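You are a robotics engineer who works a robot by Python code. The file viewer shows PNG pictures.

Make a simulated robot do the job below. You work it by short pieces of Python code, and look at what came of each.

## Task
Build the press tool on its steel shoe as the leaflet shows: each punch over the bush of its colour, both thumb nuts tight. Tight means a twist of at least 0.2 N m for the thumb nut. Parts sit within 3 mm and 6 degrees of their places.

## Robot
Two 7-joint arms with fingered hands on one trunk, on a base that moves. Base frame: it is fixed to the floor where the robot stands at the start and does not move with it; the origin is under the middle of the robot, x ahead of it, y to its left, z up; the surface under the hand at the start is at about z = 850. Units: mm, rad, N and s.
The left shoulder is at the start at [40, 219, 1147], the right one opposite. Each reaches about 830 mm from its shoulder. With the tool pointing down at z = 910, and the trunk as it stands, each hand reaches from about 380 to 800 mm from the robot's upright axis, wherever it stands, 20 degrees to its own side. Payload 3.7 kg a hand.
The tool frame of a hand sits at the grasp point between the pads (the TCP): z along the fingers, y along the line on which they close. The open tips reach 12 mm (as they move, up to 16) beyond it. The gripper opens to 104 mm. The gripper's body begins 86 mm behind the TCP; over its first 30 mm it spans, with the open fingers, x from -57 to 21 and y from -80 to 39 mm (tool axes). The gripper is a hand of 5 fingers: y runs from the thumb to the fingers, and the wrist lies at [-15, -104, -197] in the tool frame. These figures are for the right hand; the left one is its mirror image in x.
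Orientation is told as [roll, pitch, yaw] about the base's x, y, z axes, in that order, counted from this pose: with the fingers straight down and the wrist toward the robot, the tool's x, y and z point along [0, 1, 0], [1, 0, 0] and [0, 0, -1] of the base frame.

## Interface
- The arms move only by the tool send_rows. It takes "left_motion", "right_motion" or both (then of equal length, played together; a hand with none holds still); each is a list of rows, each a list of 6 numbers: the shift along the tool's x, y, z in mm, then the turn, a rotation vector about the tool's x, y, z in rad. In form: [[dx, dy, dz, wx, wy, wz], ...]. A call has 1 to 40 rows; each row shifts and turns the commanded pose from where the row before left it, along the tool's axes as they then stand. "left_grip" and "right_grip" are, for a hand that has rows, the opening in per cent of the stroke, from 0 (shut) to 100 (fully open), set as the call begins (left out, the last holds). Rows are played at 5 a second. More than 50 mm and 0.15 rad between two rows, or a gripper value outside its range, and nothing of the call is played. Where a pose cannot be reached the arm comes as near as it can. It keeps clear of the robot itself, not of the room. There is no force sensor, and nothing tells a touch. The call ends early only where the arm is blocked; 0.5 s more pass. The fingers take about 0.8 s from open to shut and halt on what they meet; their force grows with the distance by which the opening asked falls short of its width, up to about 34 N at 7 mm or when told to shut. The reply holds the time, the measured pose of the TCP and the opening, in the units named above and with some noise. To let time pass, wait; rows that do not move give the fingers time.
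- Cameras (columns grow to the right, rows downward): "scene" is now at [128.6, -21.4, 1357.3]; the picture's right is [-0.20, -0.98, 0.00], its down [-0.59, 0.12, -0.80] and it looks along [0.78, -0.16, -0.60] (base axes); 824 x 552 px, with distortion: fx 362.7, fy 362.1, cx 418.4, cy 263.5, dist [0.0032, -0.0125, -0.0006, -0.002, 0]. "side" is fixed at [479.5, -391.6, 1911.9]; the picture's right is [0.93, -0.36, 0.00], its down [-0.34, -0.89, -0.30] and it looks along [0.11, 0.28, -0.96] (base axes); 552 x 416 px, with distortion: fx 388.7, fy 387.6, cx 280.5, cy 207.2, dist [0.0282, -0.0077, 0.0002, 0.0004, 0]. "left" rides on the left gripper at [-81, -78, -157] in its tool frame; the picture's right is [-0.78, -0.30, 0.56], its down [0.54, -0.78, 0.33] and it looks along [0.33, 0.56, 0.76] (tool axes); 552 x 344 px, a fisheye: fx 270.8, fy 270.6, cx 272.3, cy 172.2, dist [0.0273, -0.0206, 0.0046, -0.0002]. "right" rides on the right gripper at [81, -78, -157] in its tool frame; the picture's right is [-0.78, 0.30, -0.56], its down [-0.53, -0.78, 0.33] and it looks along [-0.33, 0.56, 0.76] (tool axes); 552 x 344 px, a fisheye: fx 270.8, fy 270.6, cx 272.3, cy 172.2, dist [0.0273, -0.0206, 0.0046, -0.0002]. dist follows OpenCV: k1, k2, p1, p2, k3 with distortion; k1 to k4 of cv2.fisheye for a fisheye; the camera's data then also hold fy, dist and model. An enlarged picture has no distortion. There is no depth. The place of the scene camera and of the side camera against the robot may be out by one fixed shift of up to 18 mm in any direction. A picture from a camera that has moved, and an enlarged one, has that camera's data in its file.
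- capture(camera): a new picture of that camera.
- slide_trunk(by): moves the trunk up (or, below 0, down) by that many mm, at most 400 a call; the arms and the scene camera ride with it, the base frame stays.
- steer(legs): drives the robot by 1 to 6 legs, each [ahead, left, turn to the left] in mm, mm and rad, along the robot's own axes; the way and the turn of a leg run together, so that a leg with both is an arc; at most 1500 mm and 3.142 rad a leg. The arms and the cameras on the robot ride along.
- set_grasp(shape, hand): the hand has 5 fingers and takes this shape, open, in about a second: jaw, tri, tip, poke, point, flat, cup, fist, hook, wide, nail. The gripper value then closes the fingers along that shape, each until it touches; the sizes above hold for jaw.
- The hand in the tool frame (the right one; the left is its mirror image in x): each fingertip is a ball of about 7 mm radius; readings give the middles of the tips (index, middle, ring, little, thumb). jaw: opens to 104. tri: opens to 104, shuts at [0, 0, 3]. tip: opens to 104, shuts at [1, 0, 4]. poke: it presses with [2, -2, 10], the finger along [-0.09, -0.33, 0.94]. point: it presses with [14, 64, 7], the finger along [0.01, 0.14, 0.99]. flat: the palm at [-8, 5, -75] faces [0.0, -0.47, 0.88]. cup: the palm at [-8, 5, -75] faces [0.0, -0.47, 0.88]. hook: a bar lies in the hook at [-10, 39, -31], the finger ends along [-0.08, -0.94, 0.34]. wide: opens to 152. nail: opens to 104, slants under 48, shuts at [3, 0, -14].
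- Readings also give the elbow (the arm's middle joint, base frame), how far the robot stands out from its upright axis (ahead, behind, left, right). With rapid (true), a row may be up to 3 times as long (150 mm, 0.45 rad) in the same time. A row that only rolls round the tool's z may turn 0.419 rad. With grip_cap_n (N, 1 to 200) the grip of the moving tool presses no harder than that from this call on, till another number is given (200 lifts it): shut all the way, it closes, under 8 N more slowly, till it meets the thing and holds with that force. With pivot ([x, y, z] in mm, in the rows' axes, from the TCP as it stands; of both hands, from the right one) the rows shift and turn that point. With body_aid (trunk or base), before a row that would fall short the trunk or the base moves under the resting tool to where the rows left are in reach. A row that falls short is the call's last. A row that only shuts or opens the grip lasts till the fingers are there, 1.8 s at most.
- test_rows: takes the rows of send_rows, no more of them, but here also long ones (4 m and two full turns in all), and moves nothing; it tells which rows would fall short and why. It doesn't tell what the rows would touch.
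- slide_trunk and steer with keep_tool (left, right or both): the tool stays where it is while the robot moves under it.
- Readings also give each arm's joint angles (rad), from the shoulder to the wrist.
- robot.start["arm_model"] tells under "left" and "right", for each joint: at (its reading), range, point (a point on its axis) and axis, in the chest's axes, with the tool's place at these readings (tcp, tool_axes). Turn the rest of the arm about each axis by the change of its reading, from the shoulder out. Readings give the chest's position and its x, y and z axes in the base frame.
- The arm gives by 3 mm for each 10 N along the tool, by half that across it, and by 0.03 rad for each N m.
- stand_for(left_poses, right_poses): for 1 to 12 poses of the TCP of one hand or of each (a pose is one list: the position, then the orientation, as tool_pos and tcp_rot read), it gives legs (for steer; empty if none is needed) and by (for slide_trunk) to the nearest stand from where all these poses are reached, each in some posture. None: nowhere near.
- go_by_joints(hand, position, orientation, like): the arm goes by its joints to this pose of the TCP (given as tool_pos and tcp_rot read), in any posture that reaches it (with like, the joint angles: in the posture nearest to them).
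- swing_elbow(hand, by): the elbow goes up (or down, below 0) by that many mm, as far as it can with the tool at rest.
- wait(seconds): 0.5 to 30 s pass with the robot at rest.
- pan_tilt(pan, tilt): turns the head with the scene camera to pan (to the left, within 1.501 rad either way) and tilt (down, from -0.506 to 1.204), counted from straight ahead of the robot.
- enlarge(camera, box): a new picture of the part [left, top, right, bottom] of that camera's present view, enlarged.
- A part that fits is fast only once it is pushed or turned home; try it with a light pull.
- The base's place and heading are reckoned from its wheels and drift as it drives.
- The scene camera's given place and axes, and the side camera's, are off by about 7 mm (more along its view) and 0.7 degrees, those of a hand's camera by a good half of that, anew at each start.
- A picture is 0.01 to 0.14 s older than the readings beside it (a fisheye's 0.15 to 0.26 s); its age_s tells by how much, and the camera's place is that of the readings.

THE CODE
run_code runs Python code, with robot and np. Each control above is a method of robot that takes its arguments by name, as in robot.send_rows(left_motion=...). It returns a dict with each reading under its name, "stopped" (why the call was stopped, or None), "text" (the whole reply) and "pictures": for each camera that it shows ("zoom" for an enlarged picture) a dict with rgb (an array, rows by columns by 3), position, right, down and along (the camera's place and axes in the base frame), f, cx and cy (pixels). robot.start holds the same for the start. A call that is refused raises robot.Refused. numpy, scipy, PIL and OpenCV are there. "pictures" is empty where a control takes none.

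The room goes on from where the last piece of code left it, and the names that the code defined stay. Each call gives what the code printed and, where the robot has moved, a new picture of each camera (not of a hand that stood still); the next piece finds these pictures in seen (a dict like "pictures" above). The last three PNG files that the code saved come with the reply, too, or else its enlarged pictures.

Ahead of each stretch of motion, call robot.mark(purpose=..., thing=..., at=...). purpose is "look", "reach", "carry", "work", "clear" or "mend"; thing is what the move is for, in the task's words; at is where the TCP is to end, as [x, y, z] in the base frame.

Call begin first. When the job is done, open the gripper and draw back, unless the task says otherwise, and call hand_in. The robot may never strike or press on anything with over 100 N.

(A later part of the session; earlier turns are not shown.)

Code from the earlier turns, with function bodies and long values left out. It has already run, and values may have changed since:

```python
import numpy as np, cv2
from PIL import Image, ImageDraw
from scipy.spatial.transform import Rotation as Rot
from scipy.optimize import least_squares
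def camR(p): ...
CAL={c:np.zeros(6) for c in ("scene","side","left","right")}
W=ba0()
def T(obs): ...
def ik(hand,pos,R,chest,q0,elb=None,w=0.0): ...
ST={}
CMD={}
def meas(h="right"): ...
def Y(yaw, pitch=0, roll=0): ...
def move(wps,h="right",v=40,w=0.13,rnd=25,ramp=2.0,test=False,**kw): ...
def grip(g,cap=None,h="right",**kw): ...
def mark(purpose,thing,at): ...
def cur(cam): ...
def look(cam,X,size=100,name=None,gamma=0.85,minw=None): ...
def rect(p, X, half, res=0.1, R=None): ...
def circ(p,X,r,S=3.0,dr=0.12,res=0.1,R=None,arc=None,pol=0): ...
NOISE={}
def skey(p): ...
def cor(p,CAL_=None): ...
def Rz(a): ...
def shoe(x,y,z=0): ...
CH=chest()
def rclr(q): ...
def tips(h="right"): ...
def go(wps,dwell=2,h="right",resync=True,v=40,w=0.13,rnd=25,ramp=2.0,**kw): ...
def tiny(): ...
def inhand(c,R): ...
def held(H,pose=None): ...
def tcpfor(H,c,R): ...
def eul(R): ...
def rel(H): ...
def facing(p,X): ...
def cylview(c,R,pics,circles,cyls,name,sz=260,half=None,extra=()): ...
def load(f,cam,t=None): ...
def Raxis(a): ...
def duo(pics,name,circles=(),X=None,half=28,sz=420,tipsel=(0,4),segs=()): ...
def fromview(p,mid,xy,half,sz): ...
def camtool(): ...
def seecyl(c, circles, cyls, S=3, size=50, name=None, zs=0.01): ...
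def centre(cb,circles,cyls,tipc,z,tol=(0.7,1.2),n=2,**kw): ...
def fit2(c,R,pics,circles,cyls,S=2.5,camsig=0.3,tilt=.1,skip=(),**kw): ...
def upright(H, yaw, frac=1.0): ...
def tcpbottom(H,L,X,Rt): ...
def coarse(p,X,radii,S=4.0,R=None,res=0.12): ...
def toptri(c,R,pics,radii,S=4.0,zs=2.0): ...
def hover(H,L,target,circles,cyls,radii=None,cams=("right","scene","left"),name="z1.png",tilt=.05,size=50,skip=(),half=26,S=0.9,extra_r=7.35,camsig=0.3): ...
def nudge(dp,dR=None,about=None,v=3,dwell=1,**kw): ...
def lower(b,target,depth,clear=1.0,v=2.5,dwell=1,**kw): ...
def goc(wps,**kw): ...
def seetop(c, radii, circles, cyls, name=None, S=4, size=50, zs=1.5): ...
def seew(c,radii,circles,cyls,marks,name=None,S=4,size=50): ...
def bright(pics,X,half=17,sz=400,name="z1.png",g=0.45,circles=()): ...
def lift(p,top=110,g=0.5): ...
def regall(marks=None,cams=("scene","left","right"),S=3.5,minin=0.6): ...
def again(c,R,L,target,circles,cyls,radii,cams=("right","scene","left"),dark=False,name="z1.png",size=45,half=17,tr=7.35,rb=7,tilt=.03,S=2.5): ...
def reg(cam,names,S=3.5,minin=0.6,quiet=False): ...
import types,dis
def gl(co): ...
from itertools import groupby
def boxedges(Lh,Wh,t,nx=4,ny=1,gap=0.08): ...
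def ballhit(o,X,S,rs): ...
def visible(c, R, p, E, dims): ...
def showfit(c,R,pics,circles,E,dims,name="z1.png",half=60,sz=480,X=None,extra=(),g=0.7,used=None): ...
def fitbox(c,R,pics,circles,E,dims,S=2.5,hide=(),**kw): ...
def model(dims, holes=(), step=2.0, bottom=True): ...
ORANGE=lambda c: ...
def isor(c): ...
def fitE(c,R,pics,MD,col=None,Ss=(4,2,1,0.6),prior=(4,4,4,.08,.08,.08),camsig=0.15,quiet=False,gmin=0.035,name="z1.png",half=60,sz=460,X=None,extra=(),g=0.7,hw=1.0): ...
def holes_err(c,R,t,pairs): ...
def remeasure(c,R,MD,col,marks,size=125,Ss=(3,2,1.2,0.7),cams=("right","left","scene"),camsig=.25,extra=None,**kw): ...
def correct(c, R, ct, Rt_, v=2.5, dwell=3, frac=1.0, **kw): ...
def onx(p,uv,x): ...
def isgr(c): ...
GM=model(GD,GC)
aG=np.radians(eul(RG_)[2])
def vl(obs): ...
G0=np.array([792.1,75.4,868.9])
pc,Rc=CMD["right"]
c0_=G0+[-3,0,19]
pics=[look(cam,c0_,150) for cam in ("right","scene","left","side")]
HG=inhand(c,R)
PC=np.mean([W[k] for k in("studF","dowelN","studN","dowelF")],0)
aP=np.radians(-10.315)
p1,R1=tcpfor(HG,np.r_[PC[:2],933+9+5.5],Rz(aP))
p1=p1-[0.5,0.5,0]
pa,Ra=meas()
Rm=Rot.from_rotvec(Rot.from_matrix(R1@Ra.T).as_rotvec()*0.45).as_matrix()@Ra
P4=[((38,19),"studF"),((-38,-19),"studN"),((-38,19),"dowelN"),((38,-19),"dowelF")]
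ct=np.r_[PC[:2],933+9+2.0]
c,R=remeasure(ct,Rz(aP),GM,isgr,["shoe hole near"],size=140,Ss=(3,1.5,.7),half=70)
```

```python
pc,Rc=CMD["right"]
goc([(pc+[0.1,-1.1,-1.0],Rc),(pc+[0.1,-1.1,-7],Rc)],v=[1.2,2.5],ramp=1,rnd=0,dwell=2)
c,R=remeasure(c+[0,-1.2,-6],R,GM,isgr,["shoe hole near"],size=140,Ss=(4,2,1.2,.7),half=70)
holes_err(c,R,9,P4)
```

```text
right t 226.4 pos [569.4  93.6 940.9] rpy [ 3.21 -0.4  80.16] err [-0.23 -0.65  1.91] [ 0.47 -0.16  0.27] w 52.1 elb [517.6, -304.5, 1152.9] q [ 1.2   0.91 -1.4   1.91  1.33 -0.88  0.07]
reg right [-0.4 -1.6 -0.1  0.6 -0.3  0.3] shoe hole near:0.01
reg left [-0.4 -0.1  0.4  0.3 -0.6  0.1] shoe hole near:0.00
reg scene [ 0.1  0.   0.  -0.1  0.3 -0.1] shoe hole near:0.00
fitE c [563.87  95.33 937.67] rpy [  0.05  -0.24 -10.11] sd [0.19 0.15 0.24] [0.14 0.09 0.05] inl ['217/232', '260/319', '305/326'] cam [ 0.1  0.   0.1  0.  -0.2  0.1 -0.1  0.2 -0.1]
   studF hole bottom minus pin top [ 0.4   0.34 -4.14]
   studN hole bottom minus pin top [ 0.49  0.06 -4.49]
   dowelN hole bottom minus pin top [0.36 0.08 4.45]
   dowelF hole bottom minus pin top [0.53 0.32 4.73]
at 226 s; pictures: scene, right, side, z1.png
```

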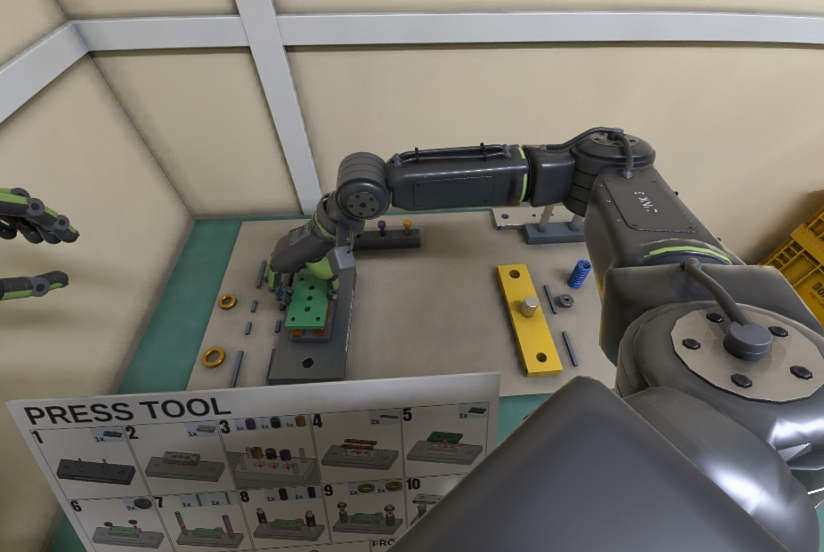

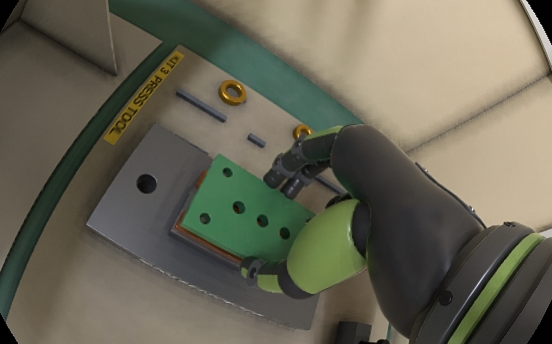

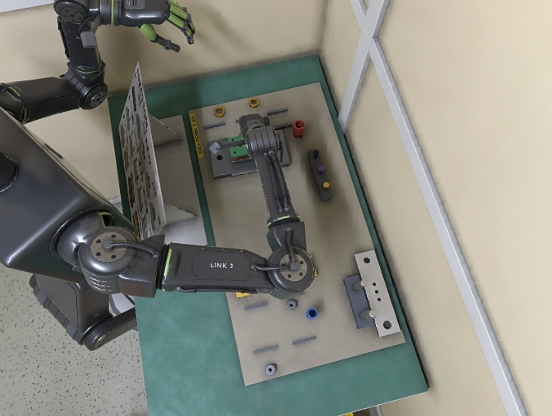

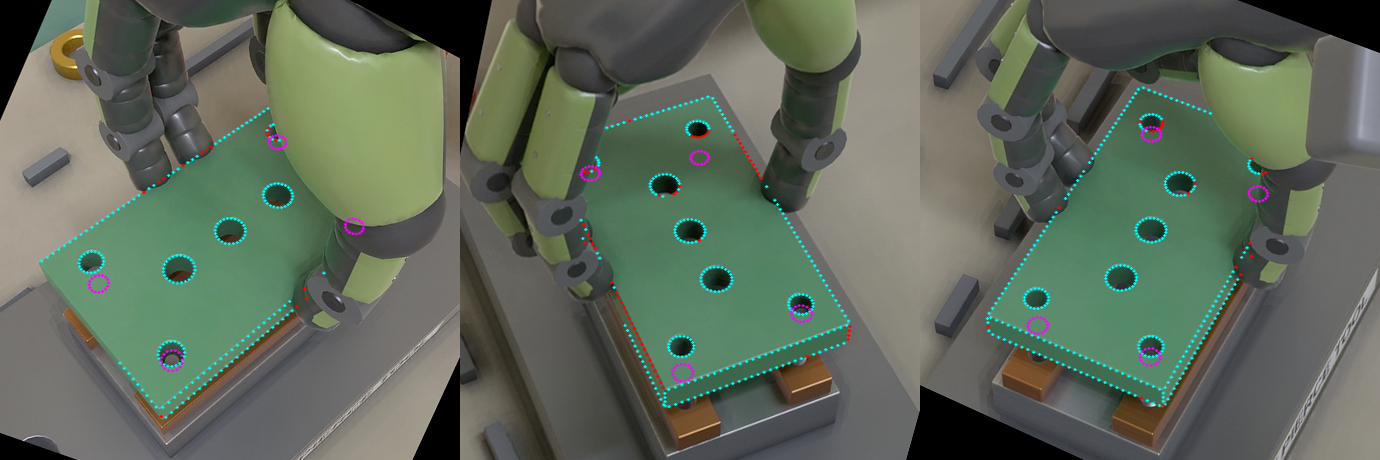

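```python
nudge([-0.4,-0.2,-18.6],v=4,dwell=2)
c,R=remeasure(c+[-.4,-.2,-18.6],R,GM,isgr,["shoe hole near","studN"],size=140,Ss=(4,2,1.2,.7),half=70)
holes_err(c,R,9,P4)
```

```text
right t 228.1 pos [567.8  93.3 922.9] rpy [ 3.27 -0.4  79.98] err [-1.43 -0.75  2.51] [ 0.48 -0.1   0.09] w 52.1 elb [518.2, -301.9, 1147.7] q [ 1.17  0.9  -1.41  1.89  1.3  -0.84  0.06]
reg right [ 1.2 -1.5  0.3  0.5  0.4  0. ] shoe hole near:0.00 studN:0.01
reg left [-0.4 -0.2  0.4  0.1 -0.6 -0.1] shoe hole near:0.00 studN:0.01
reg scene [ 0.   0.1  0.1 -0.1  0.4 -0.1] shoe hole near:0.04 studN:0.04
fitE c [563.49  95.3  920.02] rpy [ -0.26  -0.11 -10.06] sd [0.19 0.15 0.25] [0.15 0.1  0.05] inl ['211/234', '246/309', '284/306'] cam [ 0.  -0.1  0.1 -0.   0.  -0.1 -0.   0.   0. ]
   studF hole bottom minus pin top [ -0.01   0.31 -21.97]
   studN hole bottom minus pin top [  0.09  -0.06 -21.94]
   dowelN hole bottom minus pin top [ -0.08  -0.03 -13.22]
   dowelF hole bottom minus pin top [  0.15   0.28 -12.9 ]
at 228 s; pictures: scene, right, side, z1.png
```

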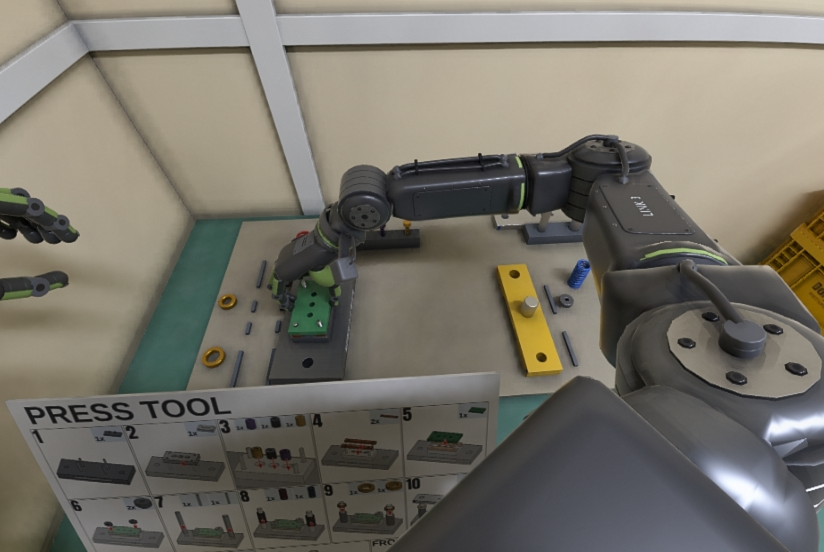

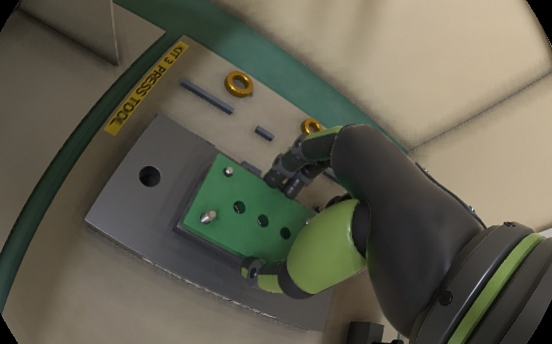

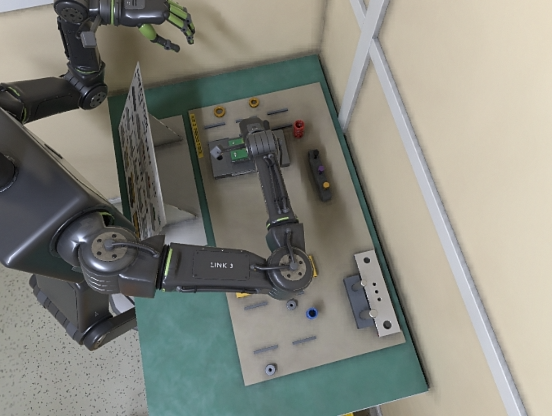

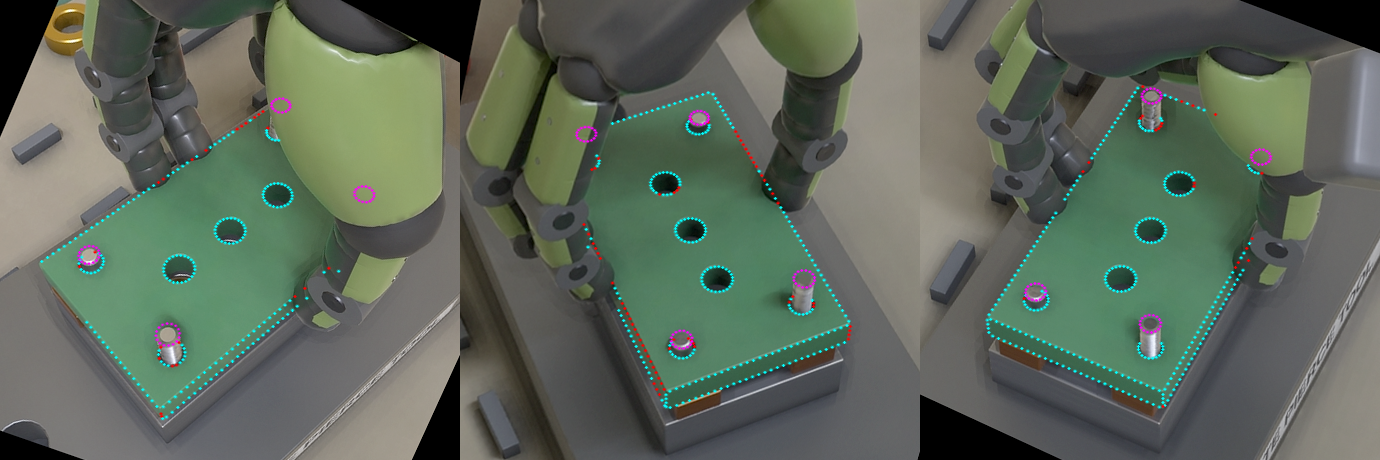

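```python
mark("clear","green stripper plate",meas()[0])
grip(66)
c,R=remeasure(c+[0,0,-1.5],R,GM,isgr,["shoe hole near","studN","dowelN"],size=140,Ss=(3,1.5,.7),half=70,name=None)
GT=c.copy()
r=robot.enlarge(camera="scene",box=[70,485,210,552]); Image.fromarray(r["pictures"]["zoom"]["rgb"]).save("z1.png")
look("side",np.array([470,-410,870.]),240,"z2.png"); look("scene",W["nut1"],70,"z3.png")
```

```text
right t 230.2 pos [567.6  92.8 920.9] rpy [ 3.27 -0.4  79.98] err [-1.63 -1.25  0.51] [ 0.48 -0.1   0.09] w 68.5 elb [515.9, -302.1, 1146.8] q [ 1.16  0.9  -1.41  1.89  1.3  -0.84  0.06]
reg right [-0.2  0.3 -0.2 -0.3 -0.4  0.1] shoe hole near:0.01 studN:0.02 dowelN:0.02
reg left [-0.4  0.   0.5  0.1 -0.7  0.1] shoe hole near:0.00 studN:0.00
reg scene [ 0.   0.1  0.1 -0.   0.3 -0.3] shoe hole near:0.03 studN:0.04
fitE c [563.33  95.25 920.37] rpy [ 0.02 -0.1  -9.94] sd [0.18 0.15 0.24] [0.15 0.1  0.05] inl ['239/250', '264/316', '306/331'] cam [-0.   0.  -0.1 -0.  -0.1  0.1  0.   0.   0.1]
at 230 s; pictures: scene, right, side, z1.png, z2.png, z3.png
```

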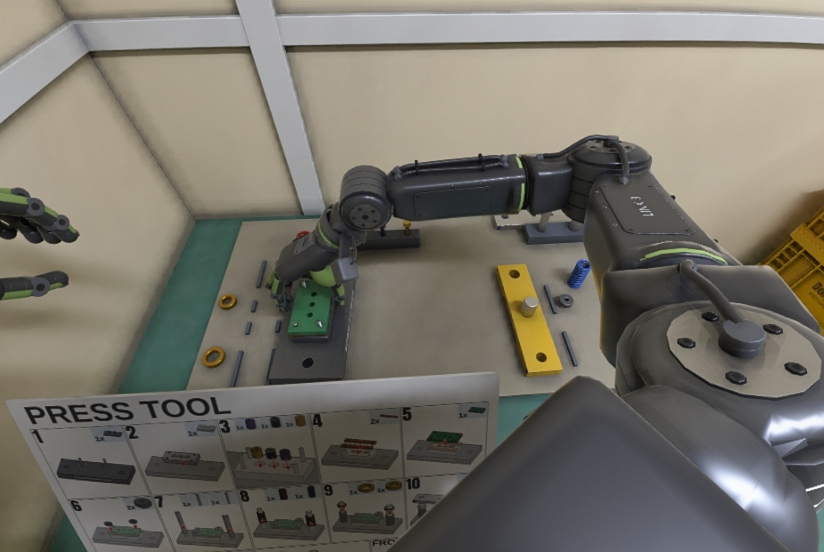

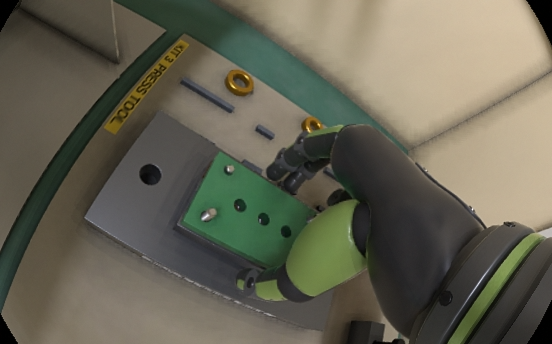

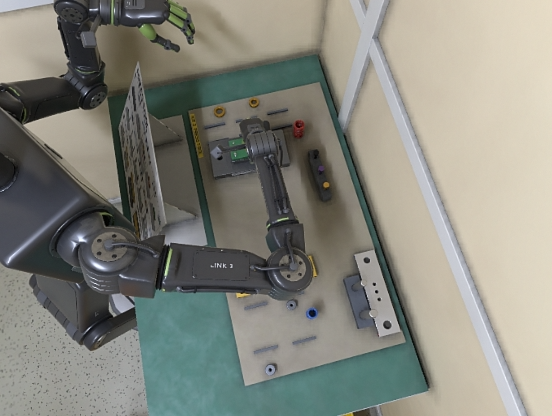

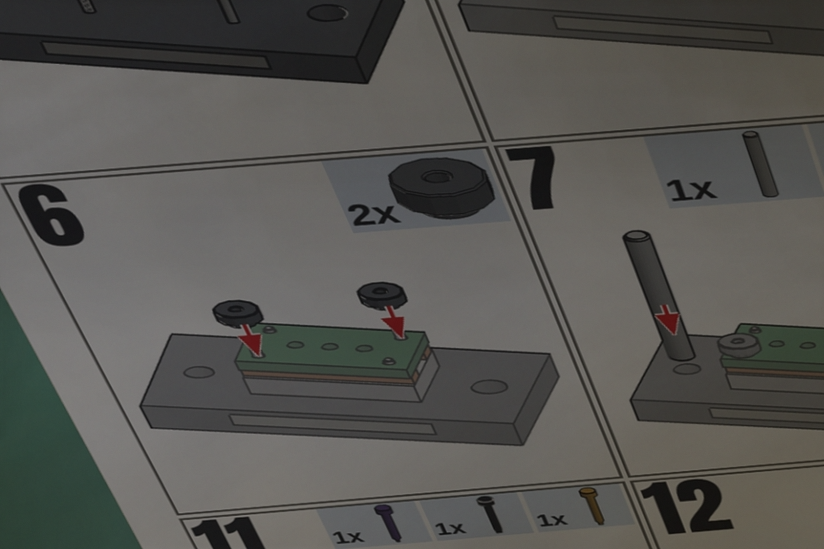

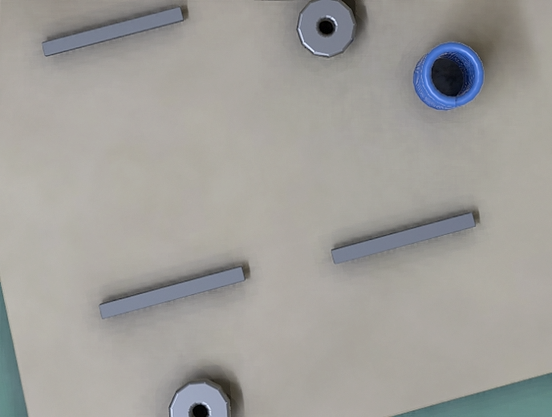

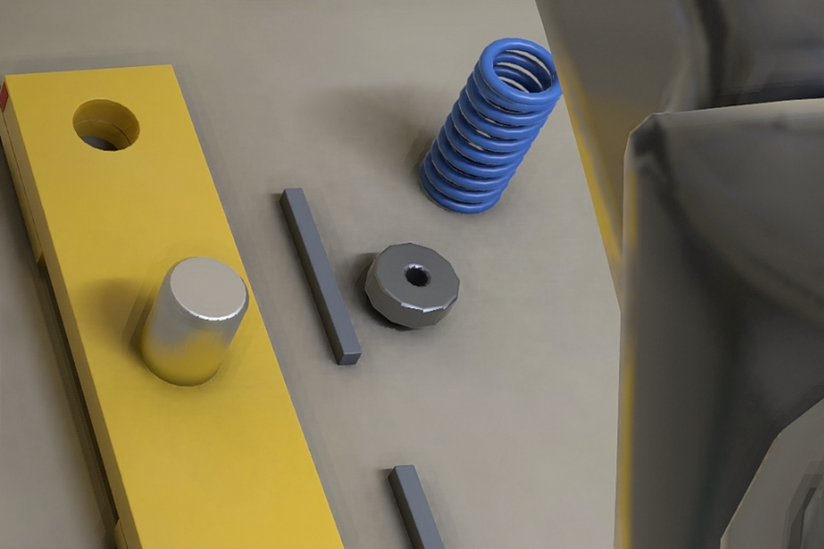

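```python
reg("scene",["shoe hole near","studN","yellow hole red","yellow hole blue","pplate hole blue"])
N1=np.array([518.2,-348,875.]); N2=np.array([413,-472,875.5])
pd=look("side",N1,120); ps=look("scene",N1,60); pd2=look("side",N2,60)
o=[]
for p in (pd,ps):
    m=circ(p,N1,3.2,S=4,dr=0.25); print(m["X"],m["r"],m["inl"]); o.append((p,m["uv"]))
print(T(o))
m=circ(pd2,N2,3.2,S=5,dr=0.25); print(m["X"],m["r"],m["inl"])
N1=T(o)[0]
im1=rect(pd,N1,50,0.2); im2=rect(ps,N1,20,0.08,facing(ps,N1)); im3=rect(pd,N1,20,0.08)
Image.fromarray(np.hstack([(255*(i_[:500,:500]/255.)**.7).astype(np.uint8) for i_ in (im1,im2,im3)])).save("z1.png")
q0=np.array(ST["right_joint angles"])
for nm,X in (("N1",N1),("N2",N2),("studN",W["studN"]),("studF",W["studF"])):
    print(nm)
    for seq in ((80,110,140,160,180,200,220,240,260),(80,50,30,10,-10,-30)):
        qq=q0.copy()
        for yw in seq:
            qq,er,_=ik("right",X+[0,0,0],Y(yw),CH,qq); print("  ",yw,qq,round(er,1),rclr(qq))
```

```text
reg scene [ 0.1  0.2  0.6 -0.2  0.2  0.4] shoe hole near:0.06 yellow hole red:0.07 yellow hole blue:0.04 studN:0.02 pplate hole blue:0.02
[ 518.27 -348.85  875.  ] 3.914873657329668 0.6805555555555556
[ 517.82 -347.88  875.  ] 3.2446889186455823 0.8472222222222222
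(array([ 518.42, -348.72,  873.75]), array([0.12, 0.12]))
[ 413.03 -472.33  875.5 ] 2.7921192091504947 0.5833333333333334
N1
   80 [ 1.55  2.   -2.09  1.75  2.24 -0.91 -1.6 ] 0.0 (102, 201, 844)
   110 [ 1.57  1.83 -2.09  1.62  2.24 -1.21 -1.97] 0.0 (102, 150, 844)
   140 [ 1.57  1.68 -2.09  1.56  2.13 -1.43 -2.29] 0.0 (102, 115, 844)
   160 [ 1.56  1.61 -2.09  1.58  2.01 -1.54 -2.48] 0.0 (102, 106, 844)
   180 [ 1.57  1.56 -2.09  1.65  1.86 -1.61 -2.66] 0.0 (102, 109, 844)
   200 [ 1.57  1.53 -2.09  1.74  1.69 -1.67 -2.83] 0.0 (102, 125, 844)
   220 [ 1.98  1.5  -2.55  1.88  1.52 -1.66 -2.98] 4.0 (102, 131, 843)
   240 [ 1.89  1.43 -2.55  2.06  1.3  -1.65 -2.98] 33.4 (102, 157, 838)
   260 [ 1.76  1.35 -2.55  2.2   1.06 -1.66 -2.98] 60.3 (102, 194, 830)
   80 [ 1.55  2.   -2.09  1.75  2.24 -0.91 -1.6 ] 0.0 (102, 201, 844)
   50 [ 1.35  2.09 -2.03  1.94  2.17 -0.46 -1.14] 0.0 (102, 196, 844)
   30 [ 0.86  2.05 -1.82  2.08  2.37  0.01 -0.96] 0.0 (102, 185, 844)
   10 [ 0.59  2.02 -1.67  2.2   2.77  0.37 -1.01] 0.0 (102, 180, 844)
   -10 [-0.13  2.04 -1.15  2.29  2.84  0.74 -0.53] 0.0 (102, 183, 844)
   -30 [-1.08  2.55 -0.73  2.34  2.84  1.    0.53] 9.2 (102, 193, 844)
N2
   80 [ 1.74  2.37 -2.06  1.57  2.1  -1.34 -1.88] 0.0 (102, 290, 845)
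   110 [ 1.73  2.21 -2.1   1.51  2.03 -1.54 -2.23] 0.0 (102, 239, 846)
   140 [ 1.69  2.08 -2.12  1.55  1.9  -1.65 -2.56] 0.0 (102, 204, 846)
   160 [ 1.64  2.03 -2.11  1.63  1.76 -1.69 -2.75] 0.0 (102, 195, 845)
   180 [ 1.59  2.01 -2.1   1.74  1.61 -1.7  -2.94] 0.0 (102, 198, 845)
   200 [ 0.85  1.91 -1.67  1.93  1.57 -1.41 -2.98] 20.1 (102, 222, 843)
   220 [-0.56  2.16 -0.86  2.09  1.57 -0.7  -2.98] 24.0 (102, 235, 839)
   240 [-0.75  2.29 -0.85  2.14  1.3  -0.51 -2.98] 0.0 (102, 225, 845)
   260 [-0.61  2.2  -0.95  2.24  0.76 -0.69 -2.86] 0.0 (102, 245, 846)
   80 [ 1.74  2.37 -2.06  1.57  2.1  -1.34 -1.88] 0.0 (102, 290, 845)
   50 [ 1.68  2.53 -2.06  1.72  2.12 -1.01 -1.5 ] 0.0 (102, 285, 845)
   30 [ 1.5   2.55 -2.12  1.85  2.22 -0.63 -1.29] 0.0 (102, 274, 845)
   10 [ 1.29  2.51 -2.18  1.98  2.3  -0.21 -1.03] 0.0 (102, 269, 846)
   -10 [ 1.06  2.4  -2.21  2.11  2.58  0.21 -0.93] 0.0 (102, 272, 845)
   -30 [ 0.9   2.29 -2.16  2.22  2.84  0.55 -0.78] 0.0 (102, 281, 845)
studN
   80 [ 1.14  0.94 -1.41  2.1   1.1  -0.91  0.27] 0.0 (67, 210, 903)
   110 [ 1.11  0.88 -1.3   1.89  1.6  -1.01 -0.57] 0.0 (83, 200, 903)
   140 [ 1.13  0.73 -1.26  1.67  1.84 -1.32 -1.16] 0.0 (70, 166, 903)
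   160 [ 1.17  0.62 -1.29  1.53  1.89 -1.53 -1.47] 0.0 (62, 156, 903)
   180 [ 1.21  0.51 -1.33  1.42  1.89 -1.72 -1.75] 0.0 (55, 160, 903)
   200 [ 1.25  0.42 -1.38  1.35  1.85 -1.88 -2.03] 0.0 (50, 176, 903)
   220 [ 1.3   0.34 -1.46  1.34  1.79 -1.99 -2.3 ] 0.0 (47, 179, 903)
   240 [ 1.4   0.29 -1.64  1.38  1.77 -1.99 -2.57] 0.0 (52, 187, 903)
   260 [ 1.46  0.26 -1.74  1.47  1.68 -1.99 -2.82] 0.0 (55, 207, 903)
   80 [ 1.14  0.94 -1.41  2.1   1.1  -0.91  0.27] 0.0 (67, 210, 903)
   50 [ 1.    0.85 -1.3   2.23  0.66 -1.26  0.96] 0.0 (43, 215, 903)
   30 [ 0.97  0.74 -1.29  2.25  0.51 -1.57  1.31] 0.0 (42, 217, 903)
   10 [ 0.95  0.6  -1.27  2.21  0.44 -1.87  1.59] 0.0 (25, 223, 903)
   -10 [ 1.2   0.51 -1.53  2.11  0.67 -1.99  2.1 ] 0.0 (15, 202, 903)
   -30 [ 1.4   0.4  -1.72  1.98  0.99 -1.99  2.55] 0.0 (19, 197, 903)
studF
   80 [ 1.21  0.84 -1.4   1.77  1.33 -0.87 -0.02] 0.0 (83, 174, 903)
   110 [ 1.16  0.73 -1.27  1.52  1.73 -1.11 -0.82] 0.0 (72, 123, 903)
   140 [ 1.2   0.56 -1.25  1.23  1.88 -1.45 -1.4 ] 0.0 (59, 88, 903)
   160 [ 1.25  0.43 -1.28  1.04  1.88 -1.67 -1.73] 0.0 (51, 79, 903)
   180 [ 1.3   0.31 -1.34  0.88  1.84 -1.85 -2.06] 0.0 (46, 82, 903)
   200 [ 1.34  0.21 -1.42  0.78  1.77 -1.98 -2.38] 0.0 (43, 98, 903)
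   220 [ 1.43  0.15 -1.66  0.79  1.82 -1.99 -2.7 ] 0.0 (48, 101, 903)
   240 [ 1.47  0.13 -1.76  0.88  1.74 -1.99 -2.95] 0.0 (50, 109, 903)
   260 [ 1.47  0.21 -1.73  1.23  1.58 -1.99 -2.98] 31.3 (54, 156, 903)
   80 [ 1.21  0.84 -1.4   1.77  1.33 -0.87 -0.02] 0.0 (83, 174, 903)
   50 [ 1.11  0.8  -1.31  1.93  0.81 -1.11  0.77] 0.0 (76, 169, 903)
   30 [ 1.08  0.71 -1.3   1.96  0.63 -1.37  1.16] 0.0 (67, 158, 903)
   10 [ 1.06  0.6  -1.28  1.93  0.53 -1.65  1.46] 0.0 (55, 153, 903)
   -10 [ 1.08  0.48 -1.29  1.83  0.52 -1.88  1.75] 0.0 (45, 156, 903)
   -30 [ 1.23  0.4  -1.45  1.69  0.73 -1.99  2.14] 0.0 (46, 165, 903)
at 230 s; pictures: z1.png
```

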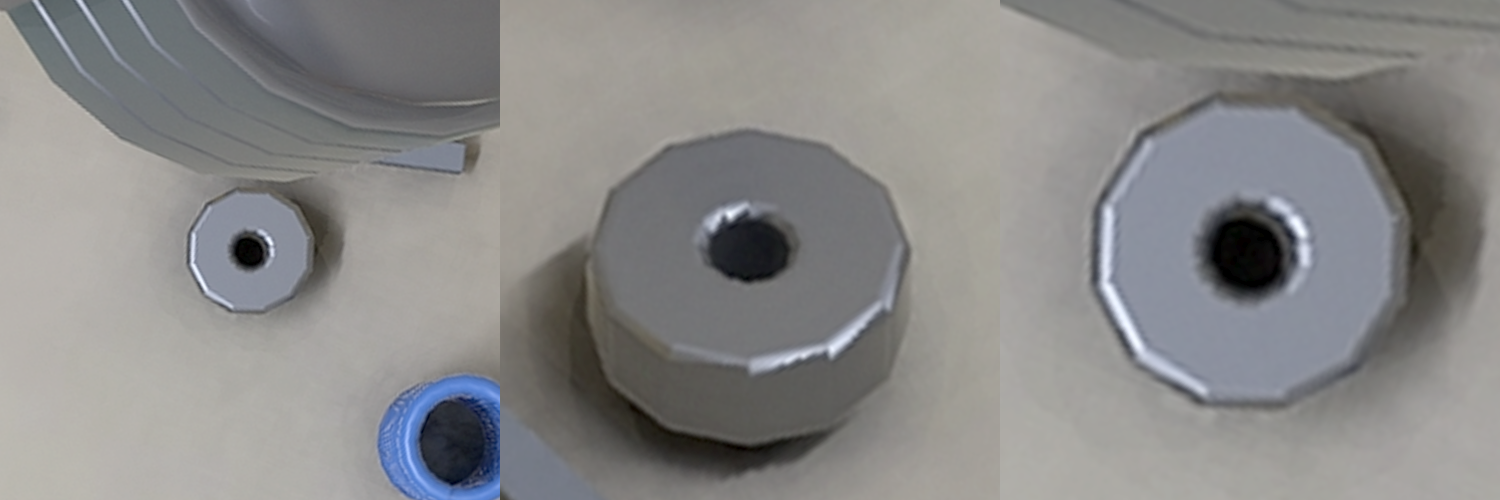

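```python
tiny()
N1=np.array([518.4,-348.7,874.0]); RN=Y(172); pa,Ra=meas()
gp=np.r_[(N1-RN@[0,0.5,0])[:2],0]
path=[(pa+[0,0,34],Ra),(np.array([560,40,972.]),Y(88)),(np.array([530,-230,965.]),Y(150)),(gp+[0,0,945],RN),(gp+[0,0,895],RN)]
move(path+[(gp+[0,0,873],RN)],test=True)
qq=np.array(ST["right_joint angles"])
for p_,R_ in path+[(gp+[0,0,873],RN)]:
    qq,er,_=ik("right",p_,R_,CH,qq); print(qq,er,rclr(qq))
```

```text
18 every row is in reach
right fingertips at the last pose, as now bent (base frame): [[476.0, -353.0, 868.0], [479.0, -336.0, 868.0], [529.0, -326.0, 928.0], [532.0, -314.0, 934.0], [561.0, -355.0, 869.0]]
[ 1.22  0.91 -1.38  1.92  1.36 -0.9   0.07] 4.4406019723871294e-05 (86, 197, 924)
[ 1.23  1.08 -1.35  2.02  1.5  -0.93 -0.18] 0.0002466051788547319 (94, 195, 942)
[ 1.17  1.54 -1.38  1.82  2.12 -1.59 -1.92] 0.0010518773842732483 (102, 112, 935)
[ 1.11  1.66 -1.43  1.71  1.95 -1.78 -2.51] 0.00032336813175554916 (102, 106, 915)
[ 1.04  1.6  -1.51  1.65  1.93 -1.64 -2.56] 7.990146073470052e-05 (102, 106, 865)
[ 1.01  1.57 -1.54  1.61  1.92 -1.58 -2.59] 3.71022481484853e-05 (102, 106, 843)
at 230 s; pictures: scene, side, t.png
```

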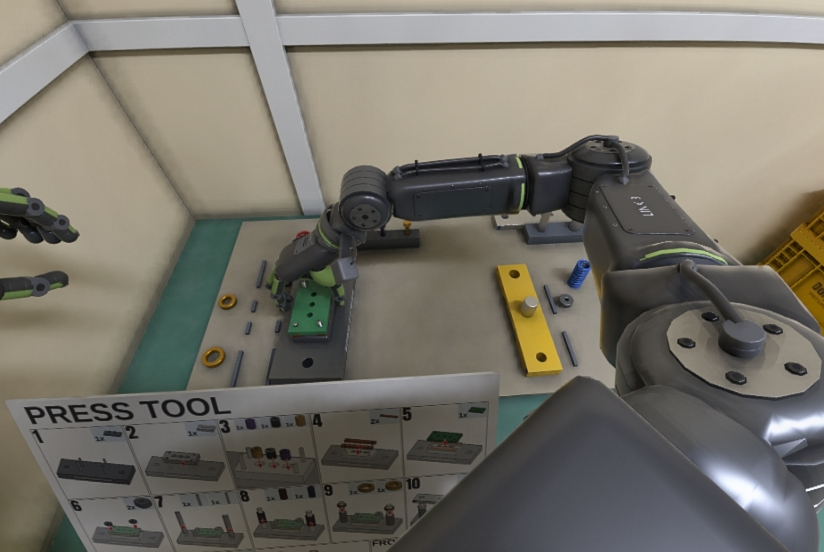

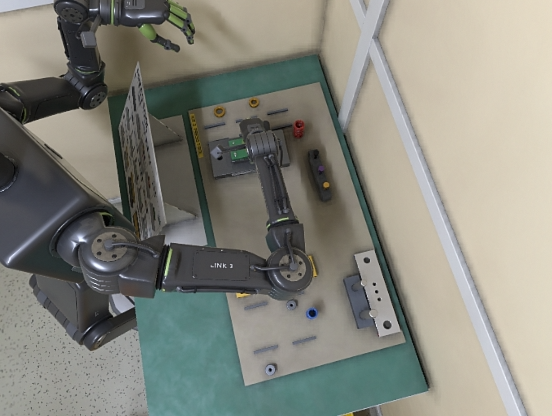

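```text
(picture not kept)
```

```python
mark("clear","green stripper plate",pa+[0,0,36])
go([(pa+[0,-2,36],Ra)],v=20,dwell=0)
mark("reach","thumb nut",gp+[0,0,873])
go(path[1:],v=[40,46,40,18],grip=33,cap=20,dwell=3)
print(np.round(ST["right_fingertips"],1))
pt,Rt=meas()
look("right",N1+[0,0,10],130,"z1.png"); look("scene",N1+[0,0,25],200,"z2.png")
```

```text
right t 231.4 pos [566.5  91.7 955.6] rpy [ 3.27 -0.34 80.1 ] err [-1.1  0.9 -1.3] [-0.06  0.01  0.11] w 68.5 elb [520.7, -305.7, 1166.9] q [ 1.24  0.92 -1.4   1.93  1.36 -0.9   0.08]
right t 235.6 pos [ 518.  -350.3  897.4] rpy [  0.29  -0.17 172.12] err [-0.9  -1.53  2.4 ] [-0.26  0.21  0.12] w 35.0 elb [382.9, -458.4, 1225.0] q [ 0.91  1.61 -1.37  1.66  1.93 -1.65 -2.56]
[[  8.2  24.2   3.3]
 [ -7.9  24.4   4.2]
 [-25.1  -7.6 -54.8]
 [-35.5  -7.5 -62.1]
 [  0.1 -25.7   3.2]]
at 236 s; pictures: scene, right, side, z1.png, z2.png
```

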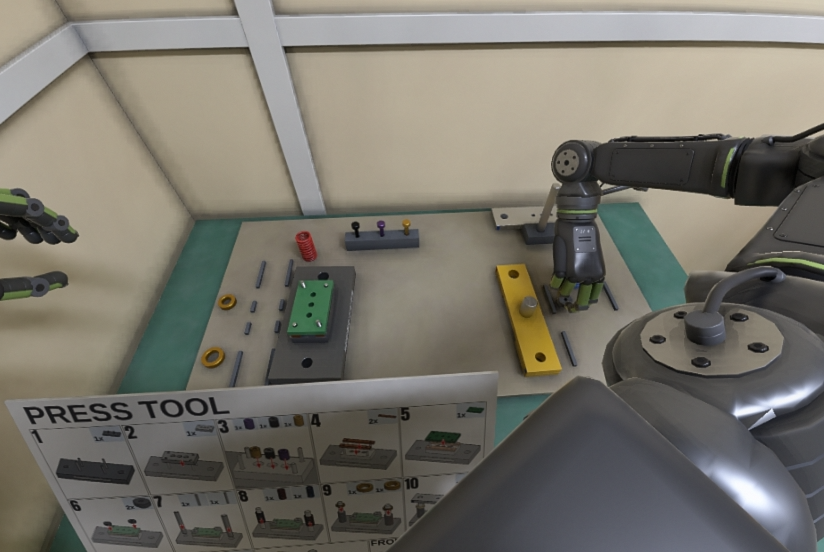

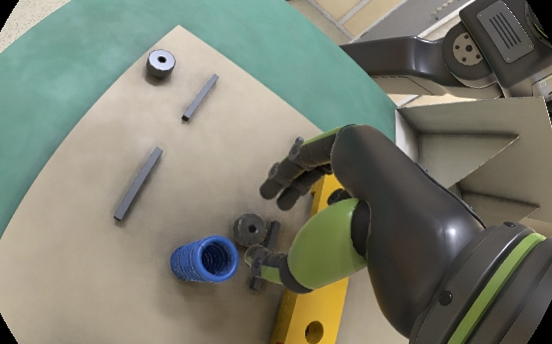

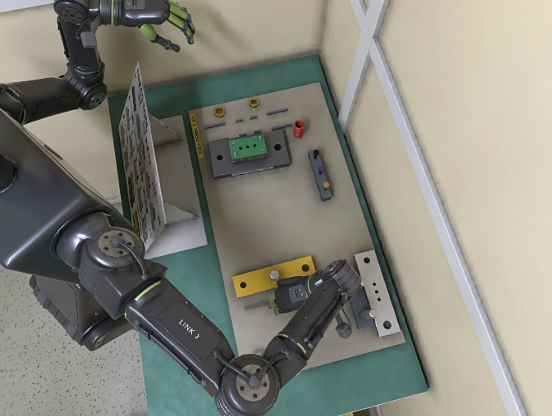

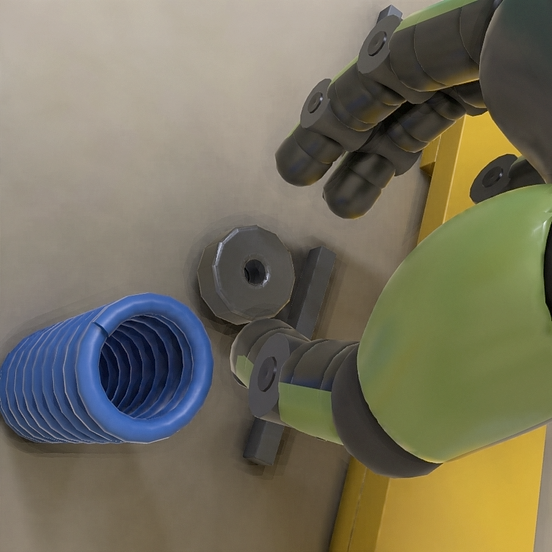

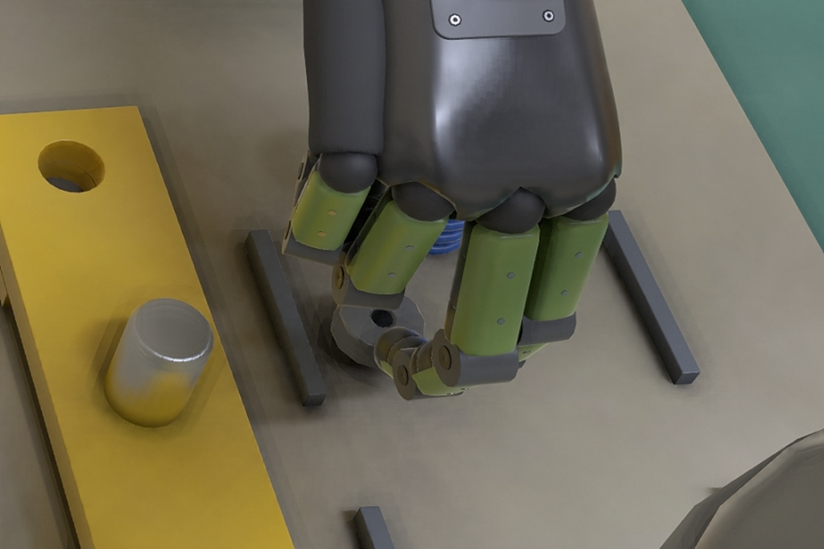

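```python
def ringmodel(rings,n=0,step=1.2):
    # rings: (r,z,(nr1,nz1),(nr2,nz2),polygon?) edges of a turned part
    M=[]
    for r_,z_,n1,n2,poly in rings:
        if poly:
            for k in range(poly):
                a0,a1_=2*np.pi*k/poly,2*np.pi*(k+1)/poly; A=np.array([r_*np.cos(a0),r_*np.sin(a0),z_]); B=np.array([r_*np.cos(a1_),r_*np.sin(a1_),z_]); u=(B-A)/np.linalg.norm(B-A); am_=(a0+a1_)/2; er=np.array([np.cos(am_),np.sin(am_),0])
                for s in (.15,.38,.62,.85): M.append((A+(B-A)*s,u,er*n1[0]+[0,0,n1[1]],er*n2[0]+[0,0,n2[1]],0))
        else:
            for a in np.linspace(0,2*np.pi,max(20,int(2*np.pi*r_/step)),endpoint=False):
                er=np.array([np.cos(a),np.sin(a),0]); M.append((er*r_+[0,0,z_],np.array([-np.sin(a),np.cos(a),0]),er*n1[0]+[0,0,n1[1]],er*n2[0]+[0,0,n2[1]],0))
    return [np.array([m[i] for m in M],float) for i in range(5)]
def nutmodel(hh=9,ro=13,ch=0.9): return ringmodel([(ro-ch,0,(0,1),(.7,.7),12),(ro,-ch,(.7,.7),(1,0),12),(ro,-hh,(1,0),(0,-1),12),(4.2,0,(0,1),(0,1),0),(3.1,-1.1,(-.7,.7),(-1,0),0)])
pr=look("right",N1,50)
X,q_=coarse(pr,N1,[12.0,4.2],5); print(X,q_,Rt.T@(X-pt))
for a_ in (0,10,20):
    c,R=fitE(X,Rz(np.radians(a_)),[pr],nutmodel(),None,Ss=(1.2,.7,.5),prior=(2,2,.3,.003,.003,.2),camsig=.01,name=f"z{a_//10+1}.png",half=20,sz=400,g=.5)
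print(Rt.T@(c-pt))
```

```text
[ 522.25 -349.55  874.  ] 5.460157986713554 [-1.44 -4.18 23.38]
fitE c [ 522.13 -349.71  874.03] rpy [-0.01  0.01  9.53] sd [0.12 0.16 0.28] [0.17 0.17 1.92] inl ['121/143'] cam [ 0.  0. -0.]
fitE c [ 522.19 -349.66  874.  ] rpy [-0.02  0.01 11.27] sd [0.12 0.15 0.28] [0.17 0.17 1.9 ] inl ['128/152'] cam [ 0.  0. -0.]
fitE c [ 522.18 -349.65  873.98] rpy [-0.02  0.01 12.44] sd [0.12 0.16 0.28] [0.17 0.17 1.96] inl ['129/156'] cam [0. 0. 0.]
[-1.34 -4.13 23.4 ]
at 236 s; pictures: z1.png, z2.png, z3.png
```

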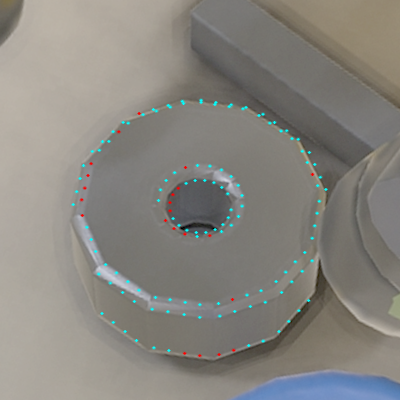

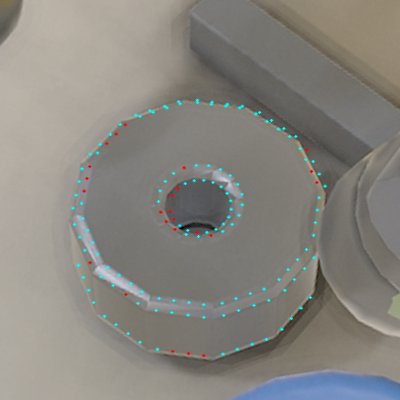

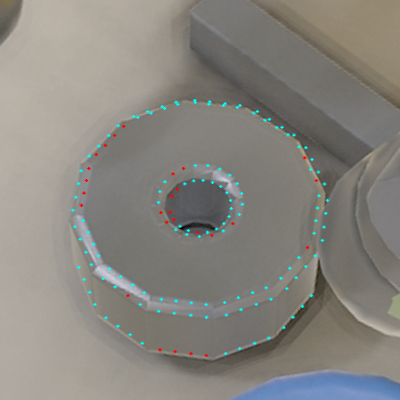

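```python
NM=nutmodel()
def nutfit(c,pics,camsig=.01,name=None,S=4,prior=(2,2,.3,.003,.003,.3),R=None,Ss=(1.2,.7,.5)):
    X=toptri(c,np.eye(3),pics,[12.0,4.2],S=S,zs=1.0) if len(pics)>1 else coarse(pics[0],c,[12.0,4.2],S)[0]
    return fitE(X,Rz(np.radians(10)) if R is None else R,pics,NM,None,Ss=Ss,prior=prior,camsig=camsig,name=name,half=20,sz=330,g=.5)
reg("scene",["shoe hole near","studN","yellow hole red","yellow hole blue","pplate hole blue"])
c2,R2_=nutfit(np.array([413,-472.3,874.]),[look("side",N2,50)],S=3)
c3,R3_=nutfit(np.array([416,-474,874.]),[look("right",N2,50)],S=7,name="z1.png")
p=look("right",W["yellow hole red"],60); m=circ(p,W["yellow hole red"],10.45,S=6,dr=.04); print(m["X"]-W["yellow hole red"],m["inl"],m["r"])
print(cor(p)["position"])
pics=[look(cam,N1+[0,0,10],100) for cam in ("right","scene")]
duo(pics,"z2.png",circles=[(N1,12),(N1,4.2)],X=N1+[0,0,10],half=45,sz=460,tipsel=(0,1,4))
```

```text
reg scene [ 0.1  0.3  0.5 -0.1  0.   0.5] shoe hole near:0.05 yellow hole red:0.04 yellow hole blue:0.04 pplate hole blue:0.03 studN:0.00
fitE c [ 410.41 -469.37  874.  ] rpy [ 0.   -0.    9.69] sd [0.12 0.15 0.3 ] [0.17 0.17 3.85] inl ['27/40'] cam [ 0. -0. -0.]
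fitE c [ 416.52 -473.84  873.95] rpy [ 0.   -0.02 -1.81] sd [0.27 0.09 0.28] [0.17 0.17 2.1 ] inl ['103/117'] cam [-0. -0.  0.]
[ 3.19 -2.5   0.  ] 0.8888888888888888 10.347062651953692
[ 586.38 -439.89 1053.46]
at 236 s; pictures: z1.png, z2.png
```

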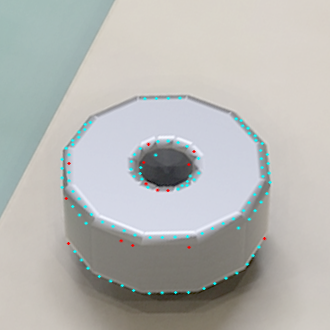

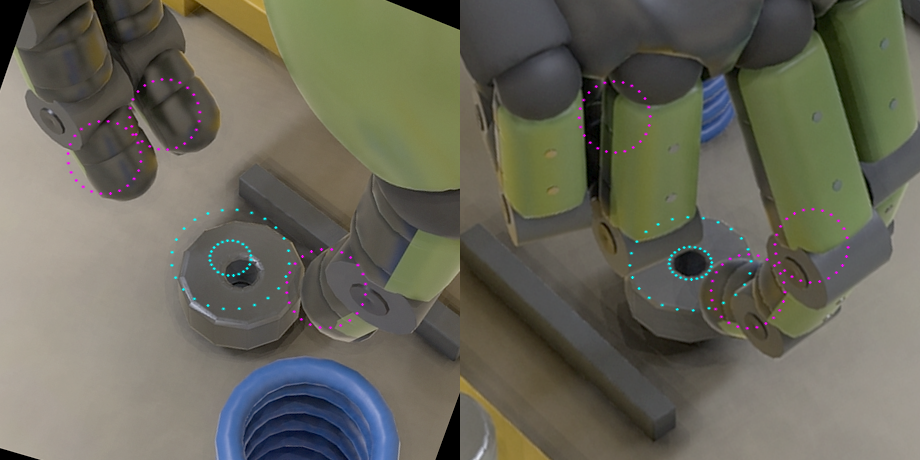

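```python
tiny()
for i in range(3):
    r=robot.capture(camera="right"); p=r["pictures"]["right"]
    print([k for k in r.keys()][:8], p["position"], r.get("right_tool_pos"), Rt.T@(np.array(p["position"])-pt), Rt.T@(cor(p)["position"]-pt))
print(Rt.T@camR(cor(p))); print(Rt.T@camR(p)); print(CAL["right"] if isinstance(CAL,dict) else CAL)
print(NOISE.get(skey(cur("right"))))
for n_ in ("cor","skey","standof"):
    ins=[(i.positions.lineno,i.opname,i.argrepr) for i in dis.get_instructions(globals()[n_])]
    for ln,g_ in groupby(ins,key=lambda t:t[0]): print(n_,ln," ".join(t[2] if t[2] else t[1][:6] for t in g_ if t[1] not in("PRECALL","PUSH_NULL","RESUME"))[:300])
```

```text
Traceback (most recent call last):
  File "code172", line 4, in <module>
    print([k for k in r.keys()][:8], p["position"], r.get("right_tool_pos"), Rt.T@(np.array(p["position"])-pt), Rt.T@(cor(p)["position"]-pt))
                                                                                                                      ~~~^^^
KeyError: 'cam'
at 236 s; pictures: t.png
```

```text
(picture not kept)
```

```python
tiny()
for i in range(2):
    r=robot.capture(camera="right"); p=r["pictures"]["right"]
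    print([k for k in r.keys()][:8], p["position"], r.get("right_tool_pos"), Rt.T@(np.array(p["position"])-pt))
b_=cur("right"); print(b_["position"],Rt.T@(cor(b_)["position"]-pt)); print(Rt.T@camR(cor(b_))); print(Rt.T@camR(b_)); print(CAL)
print(NOISE.get(skey(b_)), pt, meas()[0])
for n_ in ("cor","skey","standof"):
    ins=[(i.positions.lineno,i.opname,i.argrepr) for i in dis.get_instructions(globals()[n_])]
    for ln,g_ in groupby(ins,key=lambda t:t[0]): print(n_,ln," ".join(t[2] if t[2] else t[1][:6] for t in g_ if t[1] not in("PRECALL","PUSH_NULL","RESUME"))[:300])
```

```text
['stopped', 'text', 'taken', 'pictures'] [ 586.6 -438.8 1051.7] None [  79.03  -79.63 -154.15]
['stopped', 'text', 'taken', 'pictures'] [ 586.6 -438.8 1051.7] None [  79.03  -79.63 -154.15]
[ 586.6 -438.8 1051.7] [  80.14  -79.56 -155.9 ]
[[-0.77 -0.54 -0.34]
 [ 0.3  -0.78  0.55]
 [-0.56  0.33  0.76]]
[[-0.78 -0.53 -0.33]
 [ 0.3  -0.78  0.56]
 [-0.55  0.33  0.76]]
{'scene': array([ -0.03,  -5.27, -10.96,  -0.  ,   0.01,  -0.  ]), 'side': array([-6.33,  8.68, -0.22,  0.01,  0.  ,  0.01]), 'left': array([0.28, 1.58, 6.54, 0.01, 0.  , 0.  ]), 'right': array([ 0.13, -1.24, -1.67, -0.  ,  0.  , -0.01])}
None [ 518.  -350.3  897.4] [ 518.  -350.3  897.4]
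cor 7 
cor 8 CAL p 'cam' BINARY BINARY NOISE get + NULL|self skey + NULL p CALL 0 CALL + c
cor 9 camR + NULL p CALL R dict + NULL p CALL q
cor 10 np array + NULL|self p 'position' BINARY float CALL R, c None 3 BINARY @ + pos, R Rot from_rotvec + NULL|self c 3 None BINARY CALL as_matrix + NULL|self CALL @ R2
cor 11 't' p CONTAI to L1 p 'cam' BINARY 'side' bool(!=) to L1 standof + NULL p CALL STAND CONTAI to L1
cor 12 STAND standof + NULL p CALL BINARY s Rot from_euler + NULL|self 'z' s 2 BINARY CALL as_matrix + NULL|self CALL Rz, Rz pos @ s 0 BINARY s 1 BINARY 0 BUILD_ + pos, Rz R2 @ R2
cor 13 pos, q 'position' STORE_ R2 T UNPACK q 'right' STORE_ q 'down' STORE_ q 'along' STORE_
cor 14 q RETURN
skey 6 p 'cam' BINARY tuple + NULL np round + NULL|self p 'position' BINARY 1 CALL CALL tuple + NULL np round + NULL|self p 'along' BINARY 4 CALL CALL BUILD_ RETURN
standof 5 p 'cam' BINARY 'side' bool(==) to L1 3 RETURN p 't' BINARY 3.5 bool(<) to L2 0 RETURN p 't' BINARY 11 bool(<) to L3 1 RETURN p 't' BINARY 18 bool(<) to L4 2 RETURN -1 RETURN
at 236 s; pictures: t.png
```

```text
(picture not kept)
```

```python
RM=np.array([[-0.78,-0.53,-0.33],[0.30,-0.78,0.56],[-0.56,0.33,0.76]]); 
RM=Rt.T@camR(cur("right")); U_,_,V_=np.linalg.svd(RM); RM=U_@V_; TM=np.array([81,-78,-157.])
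def camtool():
    b=cur("right"); q=cor(b); n=NOISE.pop(skey(b),None); q0=cor(b)
    if n is not None: NOISE[skey(b)]=n
    R_=meas()[1]; p_=np.array(b["position"],float)-R_@TM
    Rd=camR(q)@camR(q0).T; return q["position"]+Rd@(p_-q0["position"]),Rd@R_
def reg2(cam,pairs):
    b=cur(cam); NOISE.pop(skey(b),None); q0=cor(b); V=[camR(q0).T@(a-q0["position"]) for a,_ in pairs]; V=[v/np.linalg.norm(v) for v in V]
    sg=np.array([1.2,1.2,1.2,2,2,2])
    def res(x):
        NOISE[skey(b)]=x*[1,1,1,.001,.001,.001]; q=cor(b)
        return np.r_[np.concatenate([np.cross(camR(q)@v,X-q["position"])/0.3 for v,(_,X) in zip(V,pairs)]),x/sg]
    x=least_squares(res,np.zeros(6)).x; f_=res(x); print("reg2",x.round(1),(np.linalg.norm(f_[:-6].reshape(-1,3),axis=1)*.3).round(2))
reg2("right",[(np.array([522.18,-349.65,874.]),N1),(m["X"],W["yellow hole red"])])
pt2,Rt2=camtool(); print(pt2,pt,"nut in hand",Rt2.T@(N1-pt2))
def tipsc():
    p_,R_=camtool(); return np.array([p_+R_@np.array(t) for t in ST["right_fingertips"]])
def duo2(pics,name,circles=(),X=None,half=45,sz=460,tipsel=(0,1,4)):
    global tips
    old=tips; tips=lambda h="right":tipsc()
    try: duo(pics,name,circles=circles,X=X,half=half,sz=sz,tipsel=tipsel)
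    finally: tips=old
duo2(pics,"z2.png",circles=[(N1,12),(N1,4.2)],X=N1+[0,0,10])
c3,R3_=nutfit(np.array([413,-472,874.]),[look("right",N2,50)],S=4)
```

```text
reg2 [ 1.6 -2.8  0.1  1.6  0.8 -1.3] [0.21 0.28]
[ 516.86 -348.41  896.48] [ 518.  -350.3  897.4] nut in hand [-0.02 -1.66 22.47]
fitE c [ 411.96 -474.23  874.04] rpy [ 0.01 -0.01 -1.1 ] sd [0.27 0.09 0.28] [0.17 0.17 2.04] inl ['89/116'] cam [-0. -0. -0.]
at 236 s; pictures: z2.png
```

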